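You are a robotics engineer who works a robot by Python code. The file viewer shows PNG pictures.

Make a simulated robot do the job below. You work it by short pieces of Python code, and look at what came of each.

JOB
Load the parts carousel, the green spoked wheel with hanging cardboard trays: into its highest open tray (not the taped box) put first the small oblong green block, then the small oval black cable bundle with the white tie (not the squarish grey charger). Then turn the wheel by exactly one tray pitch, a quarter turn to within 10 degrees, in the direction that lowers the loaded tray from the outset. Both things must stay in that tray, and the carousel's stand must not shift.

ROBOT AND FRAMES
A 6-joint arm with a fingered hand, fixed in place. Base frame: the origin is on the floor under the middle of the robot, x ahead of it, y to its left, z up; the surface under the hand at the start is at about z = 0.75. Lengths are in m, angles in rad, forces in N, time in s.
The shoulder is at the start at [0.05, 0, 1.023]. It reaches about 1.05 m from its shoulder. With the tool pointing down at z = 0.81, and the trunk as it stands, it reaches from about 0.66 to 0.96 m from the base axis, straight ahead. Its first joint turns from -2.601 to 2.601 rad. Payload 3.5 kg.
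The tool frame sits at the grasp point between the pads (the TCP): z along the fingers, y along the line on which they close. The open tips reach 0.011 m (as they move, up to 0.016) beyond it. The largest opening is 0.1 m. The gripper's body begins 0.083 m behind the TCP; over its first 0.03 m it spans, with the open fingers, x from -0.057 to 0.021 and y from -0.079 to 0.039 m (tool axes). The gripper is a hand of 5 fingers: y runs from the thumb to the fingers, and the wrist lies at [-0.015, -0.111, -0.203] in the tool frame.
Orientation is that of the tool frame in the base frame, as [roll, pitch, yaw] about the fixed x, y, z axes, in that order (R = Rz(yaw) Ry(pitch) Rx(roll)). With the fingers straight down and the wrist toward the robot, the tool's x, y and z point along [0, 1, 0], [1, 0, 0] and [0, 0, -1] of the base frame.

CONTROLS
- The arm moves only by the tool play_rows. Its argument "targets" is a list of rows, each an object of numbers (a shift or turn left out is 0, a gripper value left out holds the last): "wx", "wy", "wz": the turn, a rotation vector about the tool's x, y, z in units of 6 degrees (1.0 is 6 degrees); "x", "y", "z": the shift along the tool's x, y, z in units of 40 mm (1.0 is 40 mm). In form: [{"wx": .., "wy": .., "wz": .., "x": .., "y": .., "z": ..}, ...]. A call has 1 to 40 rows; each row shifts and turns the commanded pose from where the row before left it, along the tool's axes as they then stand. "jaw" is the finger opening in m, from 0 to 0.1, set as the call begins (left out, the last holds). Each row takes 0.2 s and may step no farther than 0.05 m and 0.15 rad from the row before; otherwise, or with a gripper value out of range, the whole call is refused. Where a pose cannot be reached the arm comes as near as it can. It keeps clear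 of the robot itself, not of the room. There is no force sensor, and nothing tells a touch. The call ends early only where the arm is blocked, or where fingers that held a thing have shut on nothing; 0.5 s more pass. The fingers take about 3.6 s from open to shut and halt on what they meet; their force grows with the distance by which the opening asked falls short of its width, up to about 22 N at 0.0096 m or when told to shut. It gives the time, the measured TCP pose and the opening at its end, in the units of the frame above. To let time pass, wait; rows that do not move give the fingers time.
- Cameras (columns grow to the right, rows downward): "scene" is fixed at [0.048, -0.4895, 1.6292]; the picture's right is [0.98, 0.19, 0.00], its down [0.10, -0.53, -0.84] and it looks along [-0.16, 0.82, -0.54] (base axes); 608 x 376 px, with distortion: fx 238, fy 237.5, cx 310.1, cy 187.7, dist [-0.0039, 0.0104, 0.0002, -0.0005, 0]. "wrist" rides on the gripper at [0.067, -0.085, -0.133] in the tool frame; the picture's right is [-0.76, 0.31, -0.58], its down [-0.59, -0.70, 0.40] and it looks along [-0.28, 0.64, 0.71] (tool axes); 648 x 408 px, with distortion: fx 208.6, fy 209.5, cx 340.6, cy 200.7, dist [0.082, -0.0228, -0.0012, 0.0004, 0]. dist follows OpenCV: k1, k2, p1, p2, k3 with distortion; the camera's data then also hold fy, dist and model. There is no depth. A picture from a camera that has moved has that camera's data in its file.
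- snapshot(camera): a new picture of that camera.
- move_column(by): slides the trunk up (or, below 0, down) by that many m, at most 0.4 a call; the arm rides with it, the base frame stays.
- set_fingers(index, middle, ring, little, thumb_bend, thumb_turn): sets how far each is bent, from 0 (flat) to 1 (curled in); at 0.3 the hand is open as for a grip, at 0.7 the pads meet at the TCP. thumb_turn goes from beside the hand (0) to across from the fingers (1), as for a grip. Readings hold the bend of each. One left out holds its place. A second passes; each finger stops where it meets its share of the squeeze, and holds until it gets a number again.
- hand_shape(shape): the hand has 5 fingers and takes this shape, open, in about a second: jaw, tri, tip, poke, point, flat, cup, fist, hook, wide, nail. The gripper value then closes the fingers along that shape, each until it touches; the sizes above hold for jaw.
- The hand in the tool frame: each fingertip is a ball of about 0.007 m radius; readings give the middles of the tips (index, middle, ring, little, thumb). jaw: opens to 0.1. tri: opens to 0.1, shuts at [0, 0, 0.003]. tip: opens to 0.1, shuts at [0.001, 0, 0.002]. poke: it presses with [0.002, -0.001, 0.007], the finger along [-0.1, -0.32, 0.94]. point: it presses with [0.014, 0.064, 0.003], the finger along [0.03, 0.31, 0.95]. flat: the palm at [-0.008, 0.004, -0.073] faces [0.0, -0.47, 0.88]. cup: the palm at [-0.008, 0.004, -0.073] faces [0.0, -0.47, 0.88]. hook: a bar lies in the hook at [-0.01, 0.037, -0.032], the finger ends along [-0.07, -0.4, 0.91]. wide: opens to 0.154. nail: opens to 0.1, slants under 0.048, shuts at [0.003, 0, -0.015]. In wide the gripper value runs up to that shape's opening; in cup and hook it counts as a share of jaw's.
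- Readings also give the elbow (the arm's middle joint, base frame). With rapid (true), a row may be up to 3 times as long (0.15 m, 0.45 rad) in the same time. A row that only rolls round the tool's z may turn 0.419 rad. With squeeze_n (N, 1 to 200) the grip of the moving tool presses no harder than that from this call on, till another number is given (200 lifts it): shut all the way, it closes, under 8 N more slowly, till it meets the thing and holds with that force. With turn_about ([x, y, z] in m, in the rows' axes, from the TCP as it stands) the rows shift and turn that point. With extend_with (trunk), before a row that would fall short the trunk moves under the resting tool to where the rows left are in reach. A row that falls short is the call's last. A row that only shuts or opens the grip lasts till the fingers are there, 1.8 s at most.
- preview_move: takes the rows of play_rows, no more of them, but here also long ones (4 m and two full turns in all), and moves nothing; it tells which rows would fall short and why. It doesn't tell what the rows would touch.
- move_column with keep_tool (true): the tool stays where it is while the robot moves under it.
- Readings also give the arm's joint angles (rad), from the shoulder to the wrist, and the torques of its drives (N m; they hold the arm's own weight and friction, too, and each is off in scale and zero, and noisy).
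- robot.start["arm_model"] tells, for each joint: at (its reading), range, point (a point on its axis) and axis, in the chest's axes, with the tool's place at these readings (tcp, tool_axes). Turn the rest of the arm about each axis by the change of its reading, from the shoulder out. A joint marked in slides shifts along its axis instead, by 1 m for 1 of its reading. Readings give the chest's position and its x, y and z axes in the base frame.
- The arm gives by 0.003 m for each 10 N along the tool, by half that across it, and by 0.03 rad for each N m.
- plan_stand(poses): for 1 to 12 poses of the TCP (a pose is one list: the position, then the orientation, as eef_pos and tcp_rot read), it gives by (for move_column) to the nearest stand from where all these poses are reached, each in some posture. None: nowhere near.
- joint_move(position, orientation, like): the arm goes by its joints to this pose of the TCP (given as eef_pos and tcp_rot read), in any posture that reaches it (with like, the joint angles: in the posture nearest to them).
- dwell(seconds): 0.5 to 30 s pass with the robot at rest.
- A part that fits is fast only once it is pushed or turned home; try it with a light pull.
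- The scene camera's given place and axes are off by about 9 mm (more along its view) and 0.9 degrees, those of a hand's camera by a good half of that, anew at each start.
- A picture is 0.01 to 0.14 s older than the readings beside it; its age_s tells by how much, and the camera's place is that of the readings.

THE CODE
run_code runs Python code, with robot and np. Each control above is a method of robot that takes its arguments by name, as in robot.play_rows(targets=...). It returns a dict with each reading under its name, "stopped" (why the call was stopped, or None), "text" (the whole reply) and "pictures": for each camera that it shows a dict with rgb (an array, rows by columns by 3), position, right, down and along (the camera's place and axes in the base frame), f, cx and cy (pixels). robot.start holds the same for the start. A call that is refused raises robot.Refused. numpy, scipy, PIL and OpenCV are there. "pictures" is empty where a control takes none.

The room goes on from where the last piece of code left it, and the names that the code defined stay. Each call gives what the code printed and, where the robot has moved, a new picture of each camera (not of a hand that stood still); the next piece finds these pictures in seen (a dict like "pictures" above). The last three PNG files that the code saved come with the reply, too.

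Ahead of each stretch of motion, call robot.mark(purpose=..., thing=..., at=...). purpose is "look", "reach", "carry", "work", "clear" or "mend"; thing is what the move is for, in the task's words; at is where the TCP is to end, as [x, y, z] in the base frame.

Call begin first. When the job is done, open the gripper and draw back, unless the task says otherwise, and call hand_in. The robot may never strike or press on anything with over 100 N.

Request:
begin()

```text
The code runs in /workdir/runs/start0.
time_s: 0.0
eef_pos: [0.3312, 0.6652, 1.2749]
tcp_rot: [3.138, -0.001, 1.573]
opening: 0.0996
shape: jaw
bend: [0.3, 0.3, 0.3, 0.3, 0.3, 0.98]
fingertips: [[0.0061, 0.0539, 0.0], [-0.0106, 0.0576, 0.0038], [-0.0283, 0.0575, 0.0007], [-0.0433, 0.0531, -0.0211], [0.0002, -0.0584, 0.0031]]
joint angles: [-1.311, 2.168, 0.0, 0.33, -0.661, -1.897, 1.005]
joint torques: [-0.34, 20.86, -0.93, 13.31, -0.78, 0.41, 0.14]
elbow: [0.2016, 0.5689, 1.4226]
trunk travel left (down, up): [-0.518, 0.192]
chest position: [-0.002, 0.0015, 1.0243]
chest axes: [[1.0, 0.0004, 0.0014], [-0.0004, 1.0, -0.0021], [-0.0014, 0.0021, 1.0]]
at 0 s; pictures: scene, wrist
```

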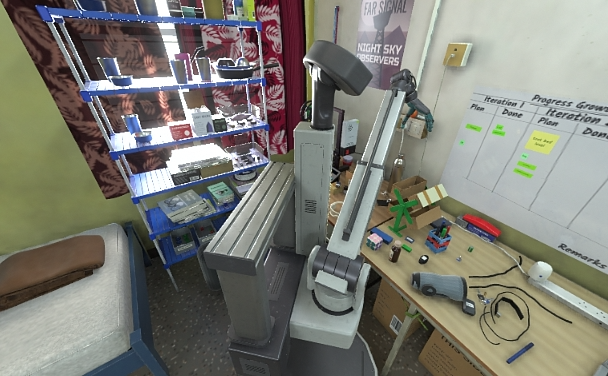

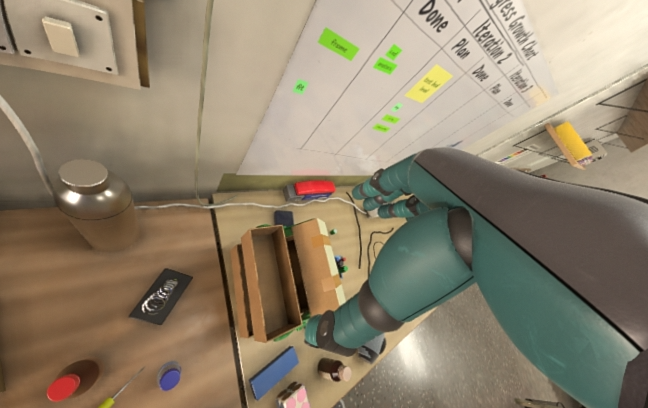

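```python
import numpy as np, cv2, pprint
from PIL import Image
s=robot.start
print({k:v for k,v in s.items() if k not in('pictures','text')})
for c,p in s['pictures'].items():
    print(c,{k:v for k,v in p.items() if k!='rgb'})
def crop(p,box,sc,name):
    im=Image.fromarray(p['rgb']).crop(box); im=im.resize((im.width*sc,im.height*sc),Image.BICUBIC); im.save(name)
crop(s['pictures']['scene'],(340,150,520,320),6,'a.png')
crop(s['pictures']['wrist'],(200,170,420,408),5,'b.png')
```

```text
{'stopped': None, 'time_s': 0.0, 'eef_pos': [0.3312, 0.6652, 1.2749], 'tcp_rot': [3.138, -0.001, 1.573], 'opening': 0.0996, 'shape': 'jaw', 'bend': [0.3, 0.3, 0.3, 0.3, 0.3, 0.98], 'fingertips': [[0.0061, 0.0539, 0.0], [-0.0106, 0.0576, 0.0038], [-0.0283, 0.0575, 0.0007], [-0.0433, 0.0531, -0.0211], [0.0002, -0.0584, 0.0031]], 'joint angles': [-1.311, 2.168, 0.0, 0.33, -0.661, -1.897, 1.005], 'joint torques': [-0.34, 20.86, -0.93, 13.31, -0.78, 0.41, 0.14], 'elbow': [0.2016, 0.5689, 1.4226], 'trunk travel left (down, up)': [-0.518, 0.192], 'chest position': [-0.002, 0.0015, 1.0243], 'chest axes': [[1.0, 0.0004, 0.0014], [-0.0004, 1.0, -0.0021], [-0.0014, 0.0021, 1.0]], 'arm_model': {'at': [-1.31092, 2.1684, 0.0, 0.33039, -0.66061, -1.89682, 1.00461], 'range': [[-2.56563, 2.56563], [0.66323, 2.40855], [0.0, 0.0], [0.0, 0.33161], [-2.86234, 2.86234], [-2.00713, 2.00713], [-3.00197, 3.00197]], 'point': [[0.0513, -0.0019, -0.1298], [0.0515, -0.0022, 0.0002], [0.1282, 0.285, 0.2033], [0.2029, 0.5645, 0.4009], [0.2029, 0.5645, 0.4009], [0.2242, 0.6443, 0.4573], [0.2633, 0.6445, 0.4053]], 'axis': [[-0.0014, 0.0021, -1.0], [0.9664, -0.2569, -0.0019], [0.0, 0.0, 0.0], [0.2132, 0.7977, 0.5641], [0.2132, 0.7977, 0.5641], [0.6751, -0.5376, 0.5052], [0.6008, 0.0031, -0.7994]], 'slides': [False, False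, False, True, False, False, False], 'tcp': [0.3351, 0.66, 0.2543], 'tool_axes': [[-0.0006, 1.0, 0.0034], [1.0, 0.0006, -0.0013], [-0.0013, 0.0034, -1.0]]}}
scene {'position': array([ 0.048 , -0.4895,  1.6292]), 'right': array([0.9816, 0.1908, 0.    ]), 'down': array([ 0.1034, -0.5321, -0.8404]), 'along': array([-0.1604,  0.8249, -0.542 ]), 'f': 238.0, 'cx': 310.1, 'cy': 187.7, 'fy': 237.5, 'dist': array([-0.0039,  0.0104,  0.0002, -0.0005,  0.    ]), 'model': 'radial', 'age_s': 0.109}
wrist {'position': array([0.2465, 0.7322, 1.408 ]), 'right': array([ 0.309 , -0.755 ,  0.5784]), 'down': array([-0.7021, -0.5914, -0.3968]), 'along': array([ 0.6416, -0.2835, -0.7128]), 'f': 208.6, 'cx': 340.6, 'cy': 200.7, 'fy': 209.5, 'dist': array([ 0.082 , -0.0228, -0.0012,  0.0004,  0.    ]), 'model': 'radial', 'age_s': 0.105}
at 0 s; pictures: a.png, b.png
```

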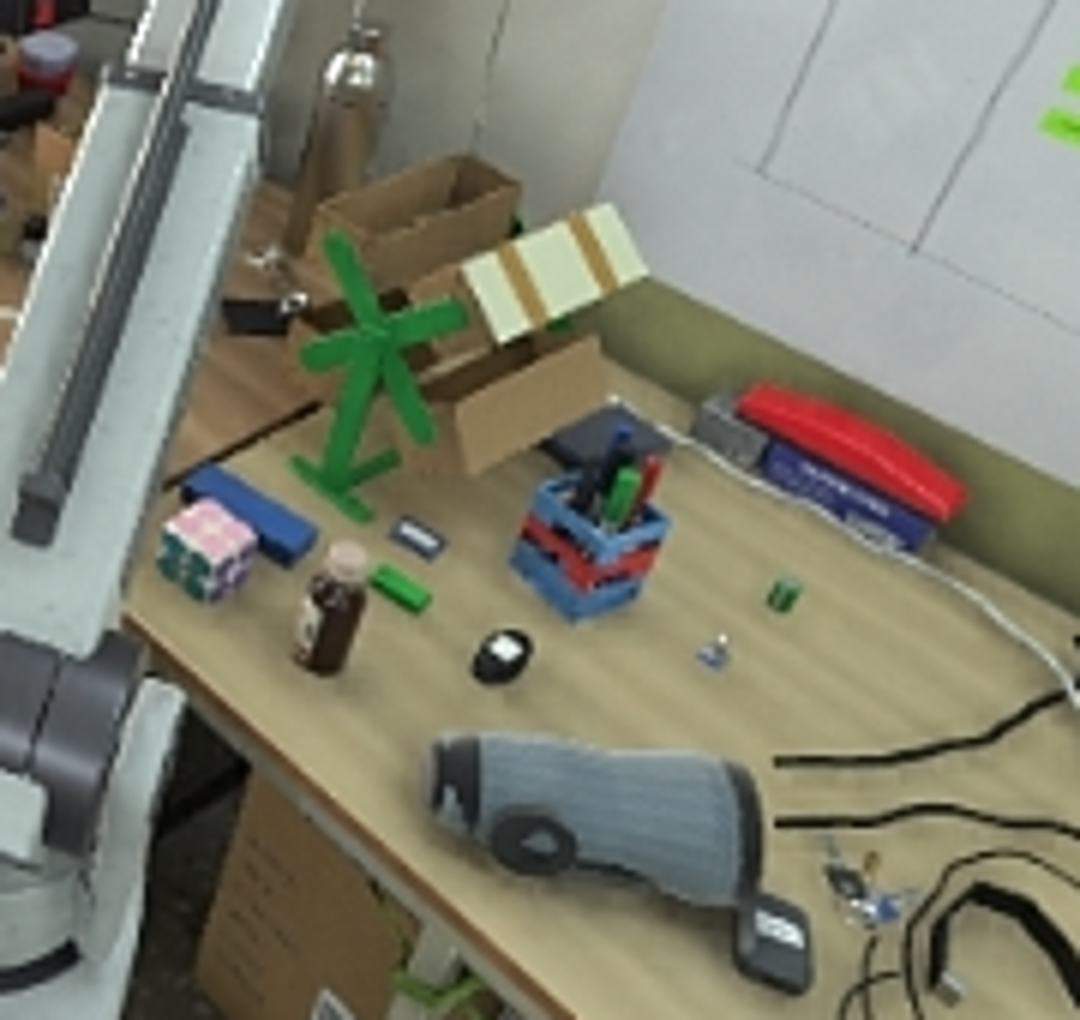

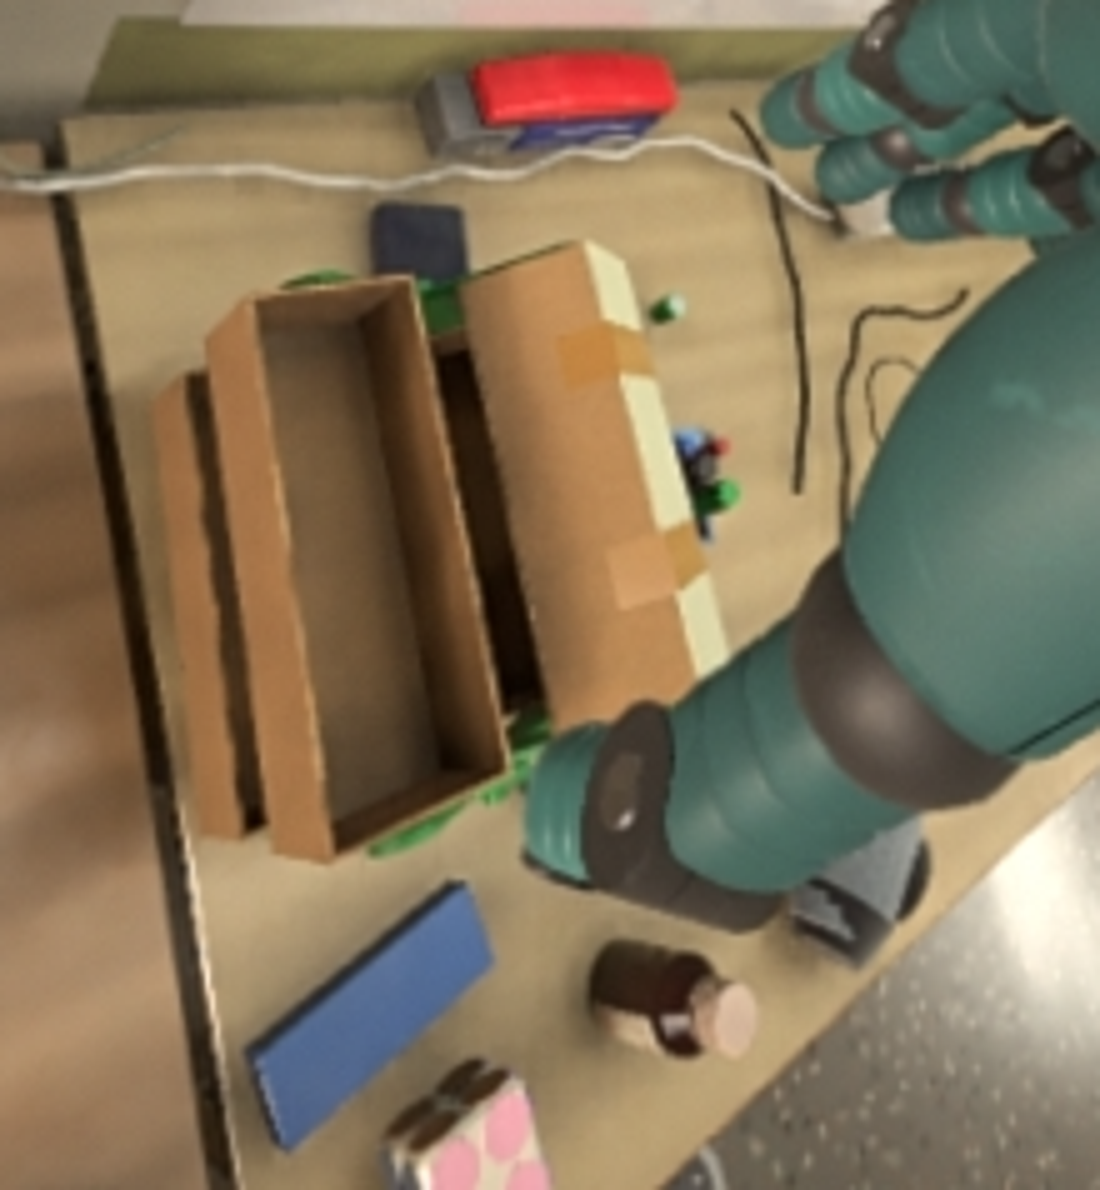

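```python
from scipy.spatial.transform import Rotation as Rot
def KD(p): return np.array([[p['f'],0,p['cx']],[0,p['fy'],p['cy']],[0,0,1.]]),np.array(p['dist'],float)
def CR(p): return np.array([p['right'],p['down'],p['along']],float)
def ray(p,u,v):
    K,D=KD(p)
    x=cv2.undistortPointsIter(np.array([[[u,v]]],float),K,D,None,None,(3,100,1e-9))[0,0]
    d=CR(p).T@np.array([x[0],x[1],1]); return np.array(p['position']),d/np.linalg.norm(d)
def onz(p,u,v,z=0.75):
    o,d=ray(p,u,v); return o+d*(z-o[2])/d[2]
def proj(p,X):
    K,D=KD(p); X=np.atleast_2d(X).astype(float)
    Xc=(X-p['position'])@CR(p).T
    return cv2.projectPoints(Xc,np.zeros(3),np.zeros(3),K,D)[0][:,0]
def tri(*obs):
    A=np.zeros((3,3));b=np.zeros(3);rs=[]
    for p,u,v in obs:
        o,d=ray(p,u,v);M=np.eye(3)-np.outer(d,d);A+=M;b+=M@o;rs.append((o,M))
    X=np.linalg.solve(A,b); return X,[float(np.linalg.norm(M@(X-o))) for o,M in rs]
S0=s['pictures']['scene'];W0=s['pictures']['wrist']
def cs(x,y,box=(340,150),sc=6): return box[0]+(x+.5)/sc-.5,box[1]+(y+.5)/sc-.5
def cw(x,y): return cs(x,y,(200,170),5)
np.set_printoptions(precision=4,suppress=True)
pairs={'bottlecap':((347,555),(733,1018)),'tray near right':((362,250),(503,772)),'tray far right':((520,184),(412,277)),'tray far left':((466,153),(250,298)),'tray near left':((316,208),(330,858)),
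'box far top':((610,204),(585,241)),'box far low':((649,270),(622,260)),'bluebar corner':((318,533),(495,962)),'bluebar c2':((216,464),(460,885)),'greensmall':((790,584),(675,305)),'pen green':((628,473),(725,493)),'pen red':((655,460),(720,445)),'stapler left':((755,388),(478,65))}
for k,(a,b) in pairs.items():
    print(k,*tri((S0,*cs(*a)),(W0,*cw(*b))))
for k,a in {'block':(400,588),'bundle':(502,655),'bottle base':(322,660),'penholder':(580,600),'stand foot':(333,488),'foot a':(293,461),'foot b':(370,519),'foot c':(396,459),'usb':(417,537),'charger':(773,945),'cube':(205,575)}.items():
    print(k,onz(S0,*cs(*a),0.76))
```

```text
bottlecap [0.2894 0.3183 0.8622] [0.007534337629271751, 0.00753433762927186]
tray near right [0.3062 0.5422 0.9875] [0.012284186167834457, 0.01228418616783446]
tray far right [0.4487 0.6699 0.9941] [0.009939135966349781, 0.009939135966349684]
tray far left [0.4093 0.717  0.9926] [0.006435604668704025, 0.006435604668703921]
tray near left [0.2678 0.59   0.993 ] [0.006849519015994381, 0.006849519015994291]
box far top [0.5016 0.6151 1.0142] [0.009226569829695976, 0.009226569829695896]
box far low [0.533  0.5809 0.975 ] [0.00840607091411648, 0.008406070914116145]
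bluebar corner [0.2814 0.4142 0.7904] [0.0015515946166931526, 0.0015515946166931734]
bluebar c2 [0.2502 0.4634 0.8106] [0.04889754245882415, 0.04889754245882413]
greensmall [0.6657 0.4545 0.7714] [0.010166786996077303, 0.010166786996077296]
pen green [0.5038 0.4276 0.885 ] [0.008496089929866706, 0.00849608992986656]
pen red [0.526  0.4432 0.8886] [0.008442567544875297, 0.008442567544875157]
stapler left [0.7065 0.6808 0.8021] [0.014525781040227125, 0.014525781040227125]
block [0.3507 0.3956 0.76  ]
bundle [0.4178 0.3391 0.76  ]
bottle base [0.2817 0.3077 0.76  ]
penholder [0.4903 0.4099 0.76  ]
stand foot [0.3097 0.5063 0.76  ]
foot a [0.2781 0.5357 0.76  ]
foot b [0.3367 0.4727 0.76  ]
foot c [0.3692 0.5561 0.76  ]
usb [0.3729 0.458  0.76  ]
charger [0.5383 0.1282 0.76  ]
cube [0.1964 0.38   0.76  ]
at 0 s; pictures: none, as the robot has not moved
```

```python
def crop(p,box,sc,name,gain=1.0):
    a=np.clip(p['rgb'].astype(float)*gain,0,255).astype(np.uint8)
    im=Image.fromarray(a).crop(box); im=im.resize((im.width*sc,im.height*sc),Image.LANCZOS); im.save(name)
crop(S0,(380,165,460,275),11,'a.png')
crop(S0,(370,55,460,165),10,'b.png')
crop(S0,(190,30,608,376),3,'c.png')
AM=s['arm_model']
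```

```text
at 0 s; pictures: a.png, b.png, c.png
```

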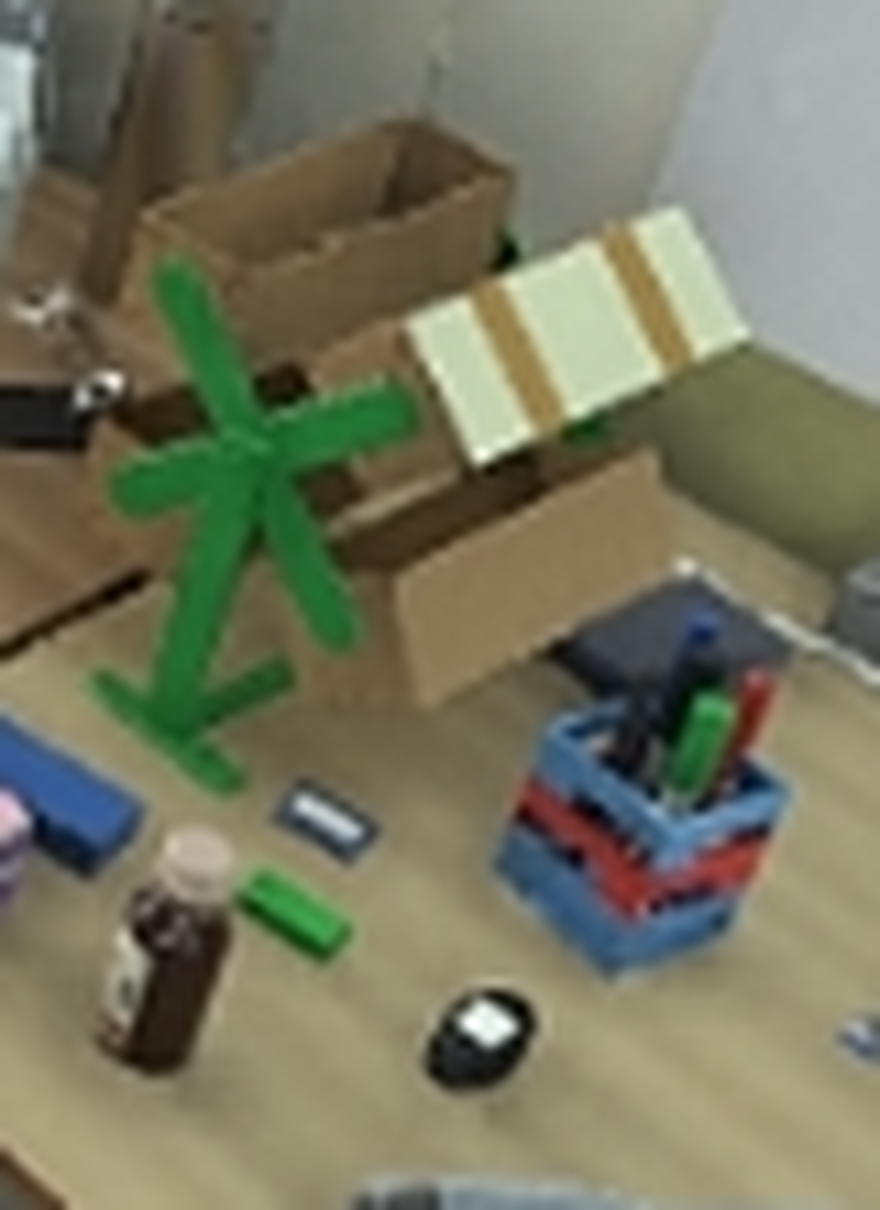

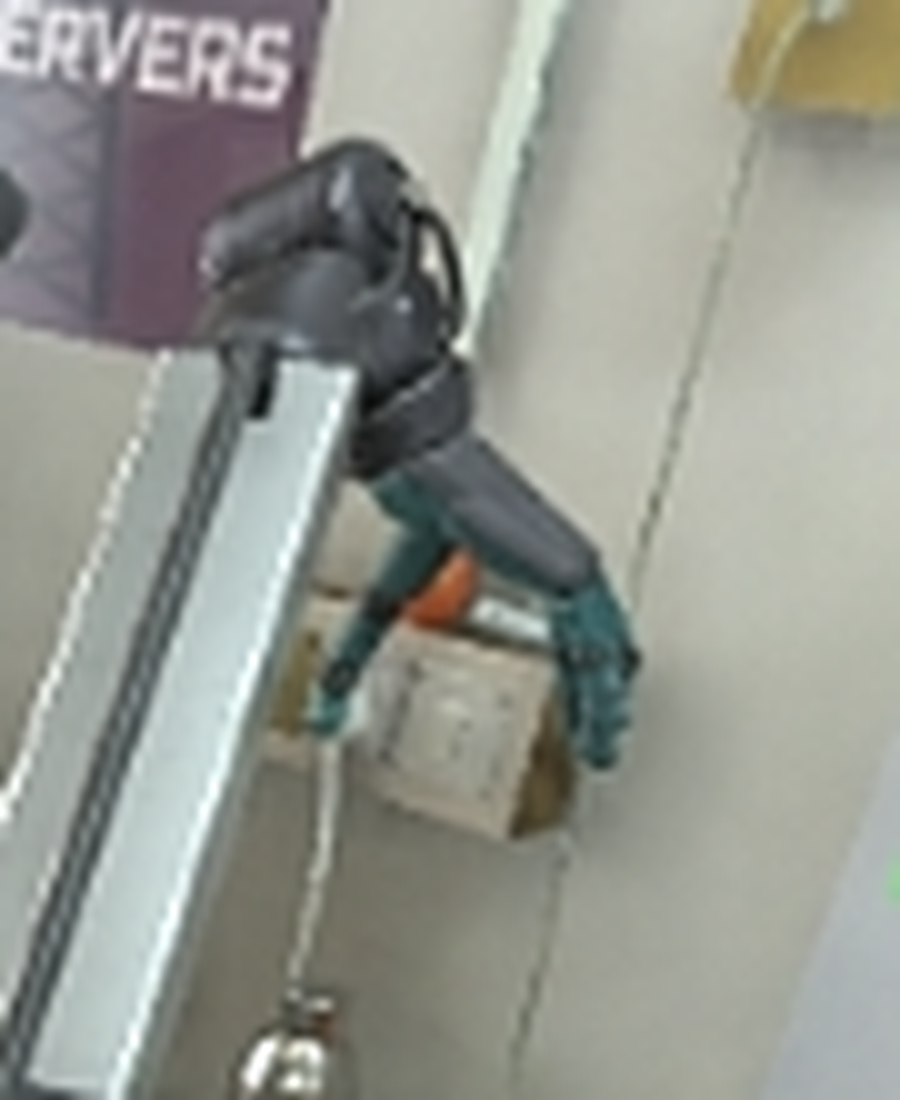

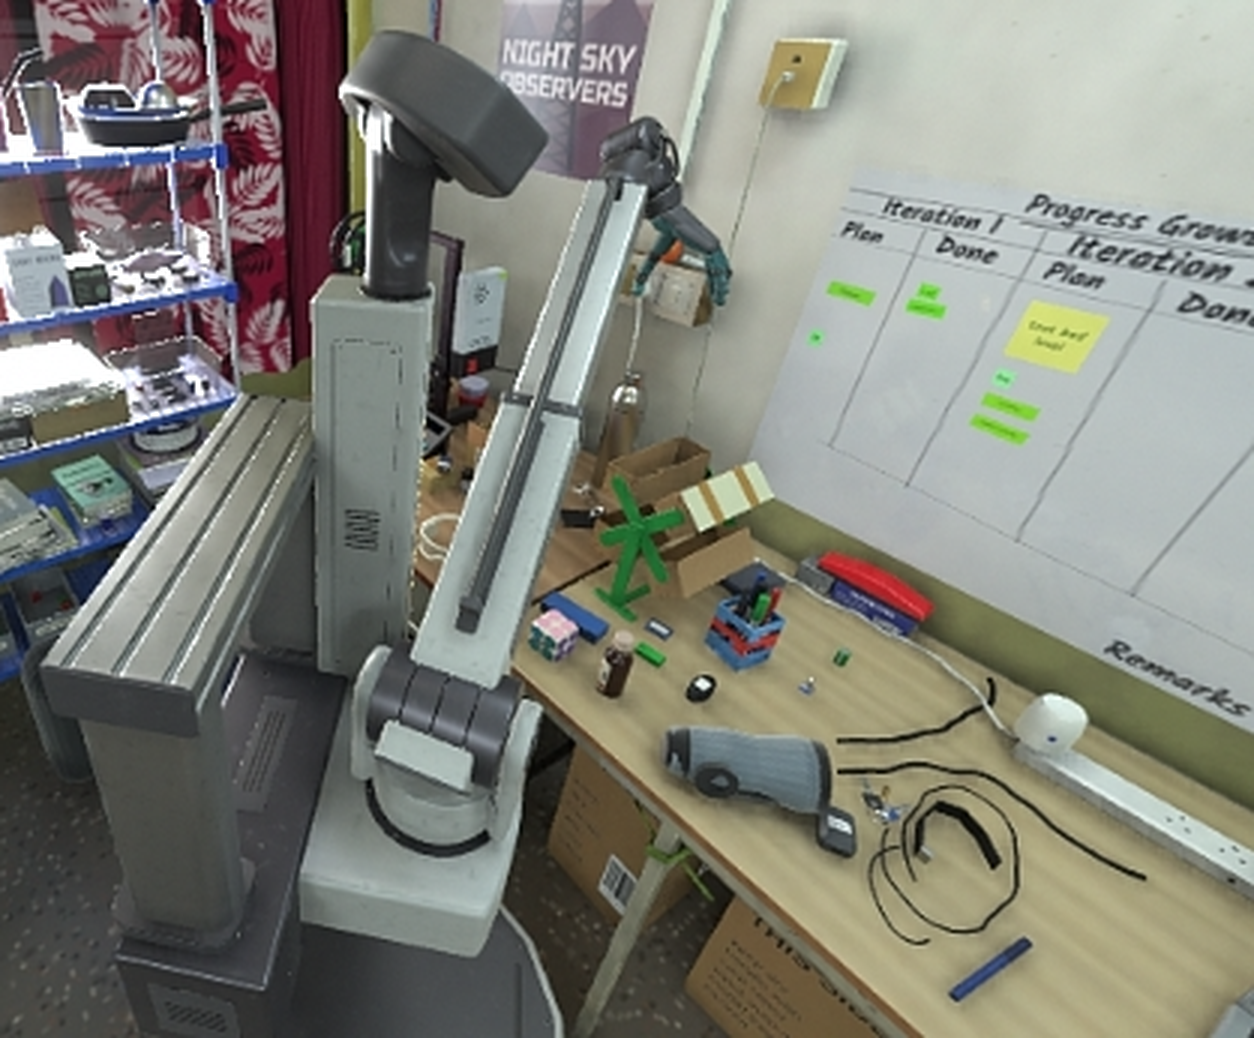

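```python
c1=lambda x,y: cs(x,y,(380,165),11)
for k,a,z in [('b1',(240,892),.763),('b2',(266,868),.763),('b3',(352,926),.763),('b4',(330,948),.763),('bun a',(445,1080),.762),('bun b',(522,995),.762),('bun c',(450,1008),.762),('bun d',(515,1066),.762)]:
    print(k,onz(S0,*c1(*a),z))
q0=np.array(AM['at']);PT=np.array(AM['point']);AX=np.array(AM['axis']);RNG=np.array(AM['range'])
R0=np.array(AM['tool_axes']).T;T0=np.array(AM['tcp'])
CH=np.array(s['chest axes']).T; CP=np.array(s['chest position'])
def fk(q,dz=0,full=False):
    R=np.eye(3);t=np.zeros(3);pts=[]
    for i in range(7):
        pts.append(R@PT[i]+t)
        d=q[i]-q0[i]
        if i==2: continue
        if AM['slides'][i]: t=t+R@AX[i]*d
        else:
            Ri=Rot.from_rotvec(AX[i]/np.linalg.norm(AX[i])*d).as_matrix()
            t=t+R@(PT[i]-Ri@PT[i]);R=R@Ri
    c=CP+[0,0,dz]
    if full: return [CH@p+c for p in pts]
    return CH@(R@T0+t)+c, CH@R@R0
from scipy.optimize import least_squares
IDX=[0,1,3,4,5,6]
def ik(p,R,qi,dz=0):
    def f(x):
        q=np.zeros(7);q[IDX]=x;pp,RR=fk(q,dz)
        return np.r_[pp-p,0.2*Rot.from_matrix(RR.T@R).as_rotvec()]
    r=least_squares(f,np.array(qi)[IDX]);q=np.zeros(7);q[IDX]=r.x
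    return q, float(min(np.min((q-RNG[:,0])[IDX]),np.min((RNG[:,1]-q)[IDX])))
def Rh(h,tx=0,ty=0):
    h=np.radians(h);y=np.array([np.cos(h),np.sin(h),0]);z=np.array([0,0,-1.]);x=np.cross(y,z)
    return np.array([x,y,z]).T@Rot.from_euler('XY',[tx,ty],degrees=True).as_matrix()
print(fk(q0), R0.T@(PT[5]-T0), R0.T@AX[6])
def track(p0,Ra,p1,Rb,q,dz0,dz1,n=12):
    rv=Rot.from_matrix(Ra.T@Rb).as_rotvec();m=9
    for t in np.linspace(0,1,n)[1:]:
        q,mm=ik(p0+(p1-p0)*t,Ra@Rot.from_rotvec(rv*t).as_matrix(),q,dz0+(dz1-dz0)*t);m=min(m,mm)
    return q,m
ps,Rs=fk(q0)
for nm,P in [('block',[.35,.39,.76]),('bundle',[.418,.335,.76]),('tray',[.358,.63,.98])]:
  for h in (-55,-30,0,35,60,90,125):
    for dz in (0,.19):
        print(nm,h,dz,*track(ps,Rs,np.array(P),Rh(h),q0,0,dz,6))
```

```text
b1 [0.3281 0.4012 0.763 ]
b2 [0.3413 0.4185 0.763 ]
b3 [0.3736 0.3898 0.763 ]
b4 [0.3623 0.3748 0.763 ]
bun a [0.398  0.3104 0.762 ]
bun b [0.4387 0.364  0.762 ]
bun c [0.4073 0.3507 0.762 ]
bun d [0.4277 0.3235 0.762 ]
(array([0.3325, 0.6622, 1.2777]), array([[-0.001 ,  1.    ,  0.0001],
       [ 1.    ,  0.001 ,  0.0013],
       [ 0.0013,  0.0001, -1.    ]])) [-0.0149 -0.1112 -0.2029] [0.     0.6018 0.7986]
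block -55 0 [-1.1272  1.4536  0.      0.0473 -0.5635 -1.7741  2.0622] 0.047337522825232715
block -55 0.19 [-1.1272  1.1229  0.      0.101  -0.5524 -1.4928  2.2371] 0.08254620412680888
block -30 0 [-1.144   1.442   0.     -0.0001 -0.6429 -1.526   1.7256] -0.00012775380362510896
block -30 0.19 [-1.144   1.0844  0.      0.0583 -0.6848 -1.2432  1.9491] 0.04452152829093437
block 0 0 [-1.1034  1.4253  0.     -0.0548 -0.6211 -1.1768  1.2756] -0.054763181420413934
block 0 0.19 [-1.1034  1.0318  0.      0.0103 -0.777  -0.873   1.5711] 0.0012900179546829784
block 35 0 [-0.9643  1.4111  0.     -0.0922 -0.2899 -0.817   0.4881] -0.09224083387884682
block 35 0.19 [-0.9643  0.9893  0.     -0.0219 -0.5282 -0.4264  0.775 ] -0.03428673720054904
block 60 0 [-0.8381  1.4123  0.     -0.0893  0.1775 -0.7849 -0.2938] -0.08931510588792047
block 60 0.19 [-0.8381  0.9928  0.     -0.0194  0.3449 -0.3778 -0.4899] -0.04297507912982952
block 90 0 [-0.7245  1.4255  0.     -0.054   0.5515 -1.035  -1.038 ] -0.054033992993270594
block 90 0.19 [-0.7245  1.0325  0.      0.0109  0.7526 -0.7196 -1.3474] -0.03183001103337396
block 125 0 [-0.6854  1.4447  0.      0.0105  0.6518 -1.4251 -1.5874] -0.004865047900148475
block 125 0.19 [-0.6854  1.0934  0.      0.0678  0.7169 -1.1517 -1.8179] -0.0007568711251631215
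bundle -55 0 [-0.9598  1.4506  0.      0.034  -0.605  -1.6797  1.9236] 0.03402572772355056
bundle -55 0.19 [-0.9598  1.1127  0.      0.089  -0.6109 -1.4015  2.1161] 0.06664780861348653
bundle -30 0 [-0.9596  1.4381  0.     -0.0141 -0.6523 -1.4124  1.5815] -0.014139665998450058
bundle -30 0.19 [-0.9596  1.0718  0.      0.0459 -0.7253 -1.1282  1.8245] 0.028608009890718097
bundle 0 0 [-0.894   1.422   0.     -0.0642 -0.5688 -1.0575  1.0869] -0.06418736933021311
bundle 0 0.19 [-0.894   1.0216  0.      0.0021 -0.7693 -0.7403  1.4034] -0.012121588838864194
bundle 35 0 [-0.7365  1.4125  0.     -0.0888 -0.1084 -0.7735  0.1785] -0.08878733371633005
bundle 35 0.19 [-0.7365  0.9934  0.     -0.0189 -0.2168 -0.3591  0.3042] -0.04119434514715417
bundle 60 0 [-0.6179  1.4178  0.     -0.0753  0.3408 -0.8464 -0.5809] -0.07528342609320127
bundle 60 0.19 [-0.618   1.0092  0.     -0.0074  0.5771 -0.4765 -0.8746] -0.043756004865888945
bundle 90 0 [-0.5291  1.4329  0.     -0.0314  0.6063 -1.1473 -1.2159] -0.03722804581143965
bundle 90 0.19 [-0.5291  1.0554  0.      0.0307  0.7613 -0.8525 -1.4985] -0.02565574380615079
bundle 125 0 [-0.5172  1.4508  0.      0.0353  0.6432 -1.5308 -1.7174] 0.006738020267483853
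bundle 125 0.19 [-0.5172  1.1136  0.      0.0901  0.6799 -1.2637 -1.9271] -0.0008355797922438955
tray -55 0 [-1.2551  1.7788  0.      0.2866 -0.5975 -2.1162  1.9865] -0.1090582319544402
tray -55 0.19 [-1.2551  1.5286  0.      0.2708 -0.5341 -1.9046  2.1345] 0.037914779469705506
tray -30 0 [-1.2751  1.7921  0.      0.2414 -0.6638 -1.884   1.6172] 0.02779003870901775
tray -30 0.19 [-1.2751  1.5258  0.      0.2245 -0.6299 -1.6711  1.7809] 0.04630861085390103
tray 0 0 [-1.2601  1.8109  0.      0.1857 -0.6102 -1.5822  1.1809] 0.03729009543540174
tray 0 0.19 [-1.2601  1.5219  0.      0.1674 -0.6283 -1.3463  1.3492] 0.056041158625773024
tray 35 0 [-1.1833  1.8292  0.      0.1395 -0.3471 -1.2819  0.5783] 0.04775737131585667
tray 35 0.19 [-1.1833  1.518   0.      0.1198 -0.4002 -0.9917  0.7031] 0.0667715177535399
tray 60 0 [-1.103   1.8329  0.      0.1311 -0.0363 -1.188   0.0584] 0.05472977102018911
tray 60 0.19 [-1.103   1.5172  0.      0.1111 -0.044  -0.8726  0.0731] 0.07392332610973057
tray 90 0 [-1.0134  1.8239  0.      0.1521  0.3395 -1.2718 -0.5653] 0.06243784959247417
tray 90 0.19 [-1.0134  1.5191  0.      0.1328  0.3914 -0.9866 -0.6854] 0.08183373608229372
tray 125 0 [-0.9586  1.803   0.      0.2081  0.6015 -1.5547 -1.1553] 0.07038699606094745
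tray 125 0.19 [-0.9586  1.5235  0.      0.1903  0.6227 -1.3255 -1.3169] 0.0899960299868365
at 0 s; pictures: none, as the robot has not moved
```

```python
from scipy.interpolate import CubicSpline, PchipInterpolator
from scipy.spatial.transform import RotationSpline
last=s
def pose(r=None):
    r=r or last
    return np.array(r['eef_pos']),Rot.from_euler('xyz',r['tcp_rot']).as_matrix()
def path(wps,v=0.035,w=0.11,start=None,ramp=3):
    p,R=start or pose()
    P=np.array([p]+[np.array(a,float) for a,b in wps]);Rs_=Rot.from_matrix([R]+[b for a,b in wps])
    d=[max(np.linalg.norm(P[i+1]-P[i])/v,(Rs_[i].inv()*Rs_[i+1]).magnitude()/w,1e-3) for i in range(len(wps))]
    T=np.r_[0,np.cumsum(d)]
    fp=PchipInterpolator(T,P)
    Q=Rs_.as_quat()
    for i in range(1,len(Q)):
        if Q[i]@Q[i-1]<0:Q[i]*=-1
    fq=PchipInterpolator(T,Q)
    tt=np.linspace(0,T[-1],600);pp=fp(tt);rr=Rot.from_quat(fq(tt))
    ds=np.maximum(np.linalg.norm(np.diff(pp,axis=0),axis=1)/v,(rr[:-1].inv()*rr[1:]).magnitude()/w)
    S=np.r_[0,np.cumsum(ds)]
    for n in range(1,200):
        prof=np.array([min(1,(i+1)/(ramp+.5),(n-i)/(ramp+.5)) for i in range(n)])
        if prof.sum()>=S[-1]:break
    ts=np.interp(np.cumsum(prof)/prof.sum()*S[-1],S,tt)
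    return [(fp(t),Rot.from_quat(fq(t)).as_matrix()) for t in ts]
def torows(ps_,start=None):
    p,R=start or pose();rows=[]
    for a,b in ps_:
        d=R.T@(a-p)/0.04;w=Rot.from_matrix(R.T@b).as_rotvec()/np.radians(6)
        rows.append(dict(x=float(d[0]),y=float(d[1]),z=float(d[2]),wx=float(w[0]),wy=float(w[1]),wz=float(w[2])));p,R=a,b
    return rows
def check(ps_,dz=None,q=None,verbose=False):
    q=np.array(last['joint angles']) if q is None else q
    dz=last['chest position'][2]-CP[2] if dz is None else dz
    ms=[]
    for a,b in ps_:
        q,m=ik(a,b,q,dz);ms.append(m)
        if verbose:print(a,q,round(m,3))
    print('rows',len(ps_),'min margin',round(min(ms),4),'q end',q);return q
def show(r):
    print({k:r.get(k) for k in('stopped','time_s','eef_pos','tcp_rot','opening','shape','bend','fingertips','joint angles','joint torques','chest position')})
def play(ps_,**kw):
    global last
    last=robot.play_rows(targets=torows(ps_),**kw);show(last)
    p,R=pose();print('err',p-ps_[-1][0],Rot.from_matrix(R.T@ps_[-1][1]).as_rotvec());return last
pa=path([([0.36,0.47,1.11],Rh(70))]);check(pa)
print(robot.preview_move(targets=torows(pa))['text'])
robot.mark(purpose='reach',thing='small oblong green block',at=[0.351,0.396,0.76])
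r=play(pa)
print(r['pictures'].keys())
```

```text
rows 14 min margin 0.0101 q end [-0.8995  2.1297  0.      0.0637  0.192  -1.5102 -0.2721]
every row is in reach
fingertips at the last pose, as now bent (base frame): [[0.374, 0.522, 1.111], [0.391, 0.518, 1.107], [0.407, 0.513, 1.111], [0.419, 0.504, 1.132], [0.341, 0.414, 1.108]]
{'stopped': None, 'time_s': 3.8, 'eef_pos': [0.361, 0.4695, 1.1089], 'tcp_rot': [-3.141, -0.002, 2.791], 'opening': 0.0996, 'shape': 'jaw', 'bend': [0.3, 0.3, 0.3, 0.3, 0.3, 0.98], 'fingertips': [[0.0061, 0.0539, 0.0], [-0.0106, 0.0576, 0.0038], [-0.0283, 0.0575, 0.0007], [-0.0433, 0.0531, -0.0211], [0.0002, -0.0584, 0.0031]], 'joint angles': [-0.892, 2.133, 0.0, 0.063, 0.197, -1.513, -0.274], 'joint torques': [-0.66, 14.15, -1.62, 12.42, 0.31, 0.72, 0.32], 'chest position': [-0.0013, 0.0023, 1.0229]}
err [ 0.001  -0.0005 -0.0011] [-0.0006 -0.002  -0.0015]
dict_keys([])
at 4 s; pictures: scene, wrist
```

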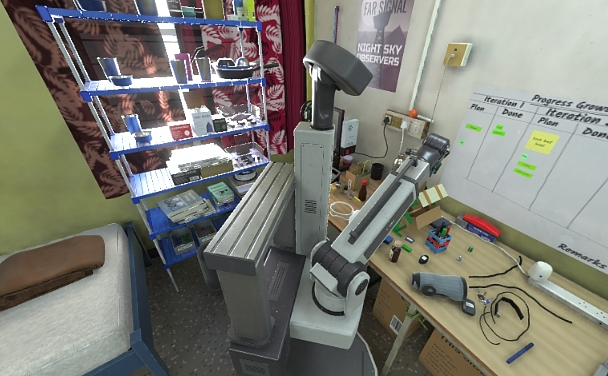

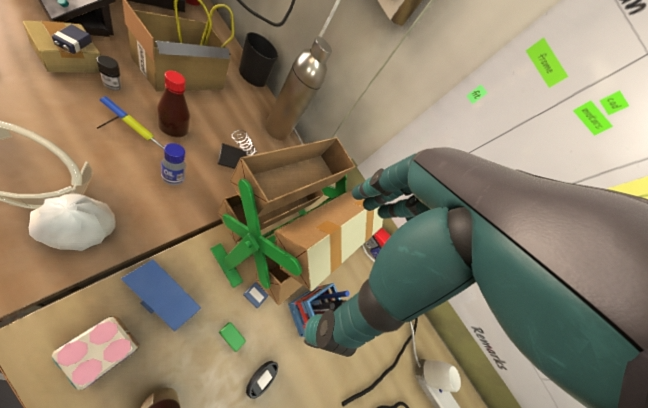

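```python
W1=seen['wrist'];S1=seen['scene']
print({k:v for k,v in W1.items() if k!='rgb'})
crop(W1,(200,125,390,315),6,'a.png')
crop(W1,(200,300,300,408),10,'b.png')
crop(W0,(220,205,360,355),8,'c.png')
```

```text
{'position': array([0.269 , 0.4136, 1.2439]), 'right': array([0.8172, 0.028 , 0.5757]), 'down': array([ 0.3107, -0.8627, -0.399 ]), 'along': array([ 0.4854,  0.5049, -0.7138]), 'f': 208.6, 'cx': 340.6, 'cy': 200.7, 'fy': 209.5, 'dist': array([ 0.082 , -0.0228, -0.0012,  0.0004,  0.    ]), 'model': 'radial', 'age_s': 0.129}
at 4 s; pictures: a.png, b.png, c.png
```

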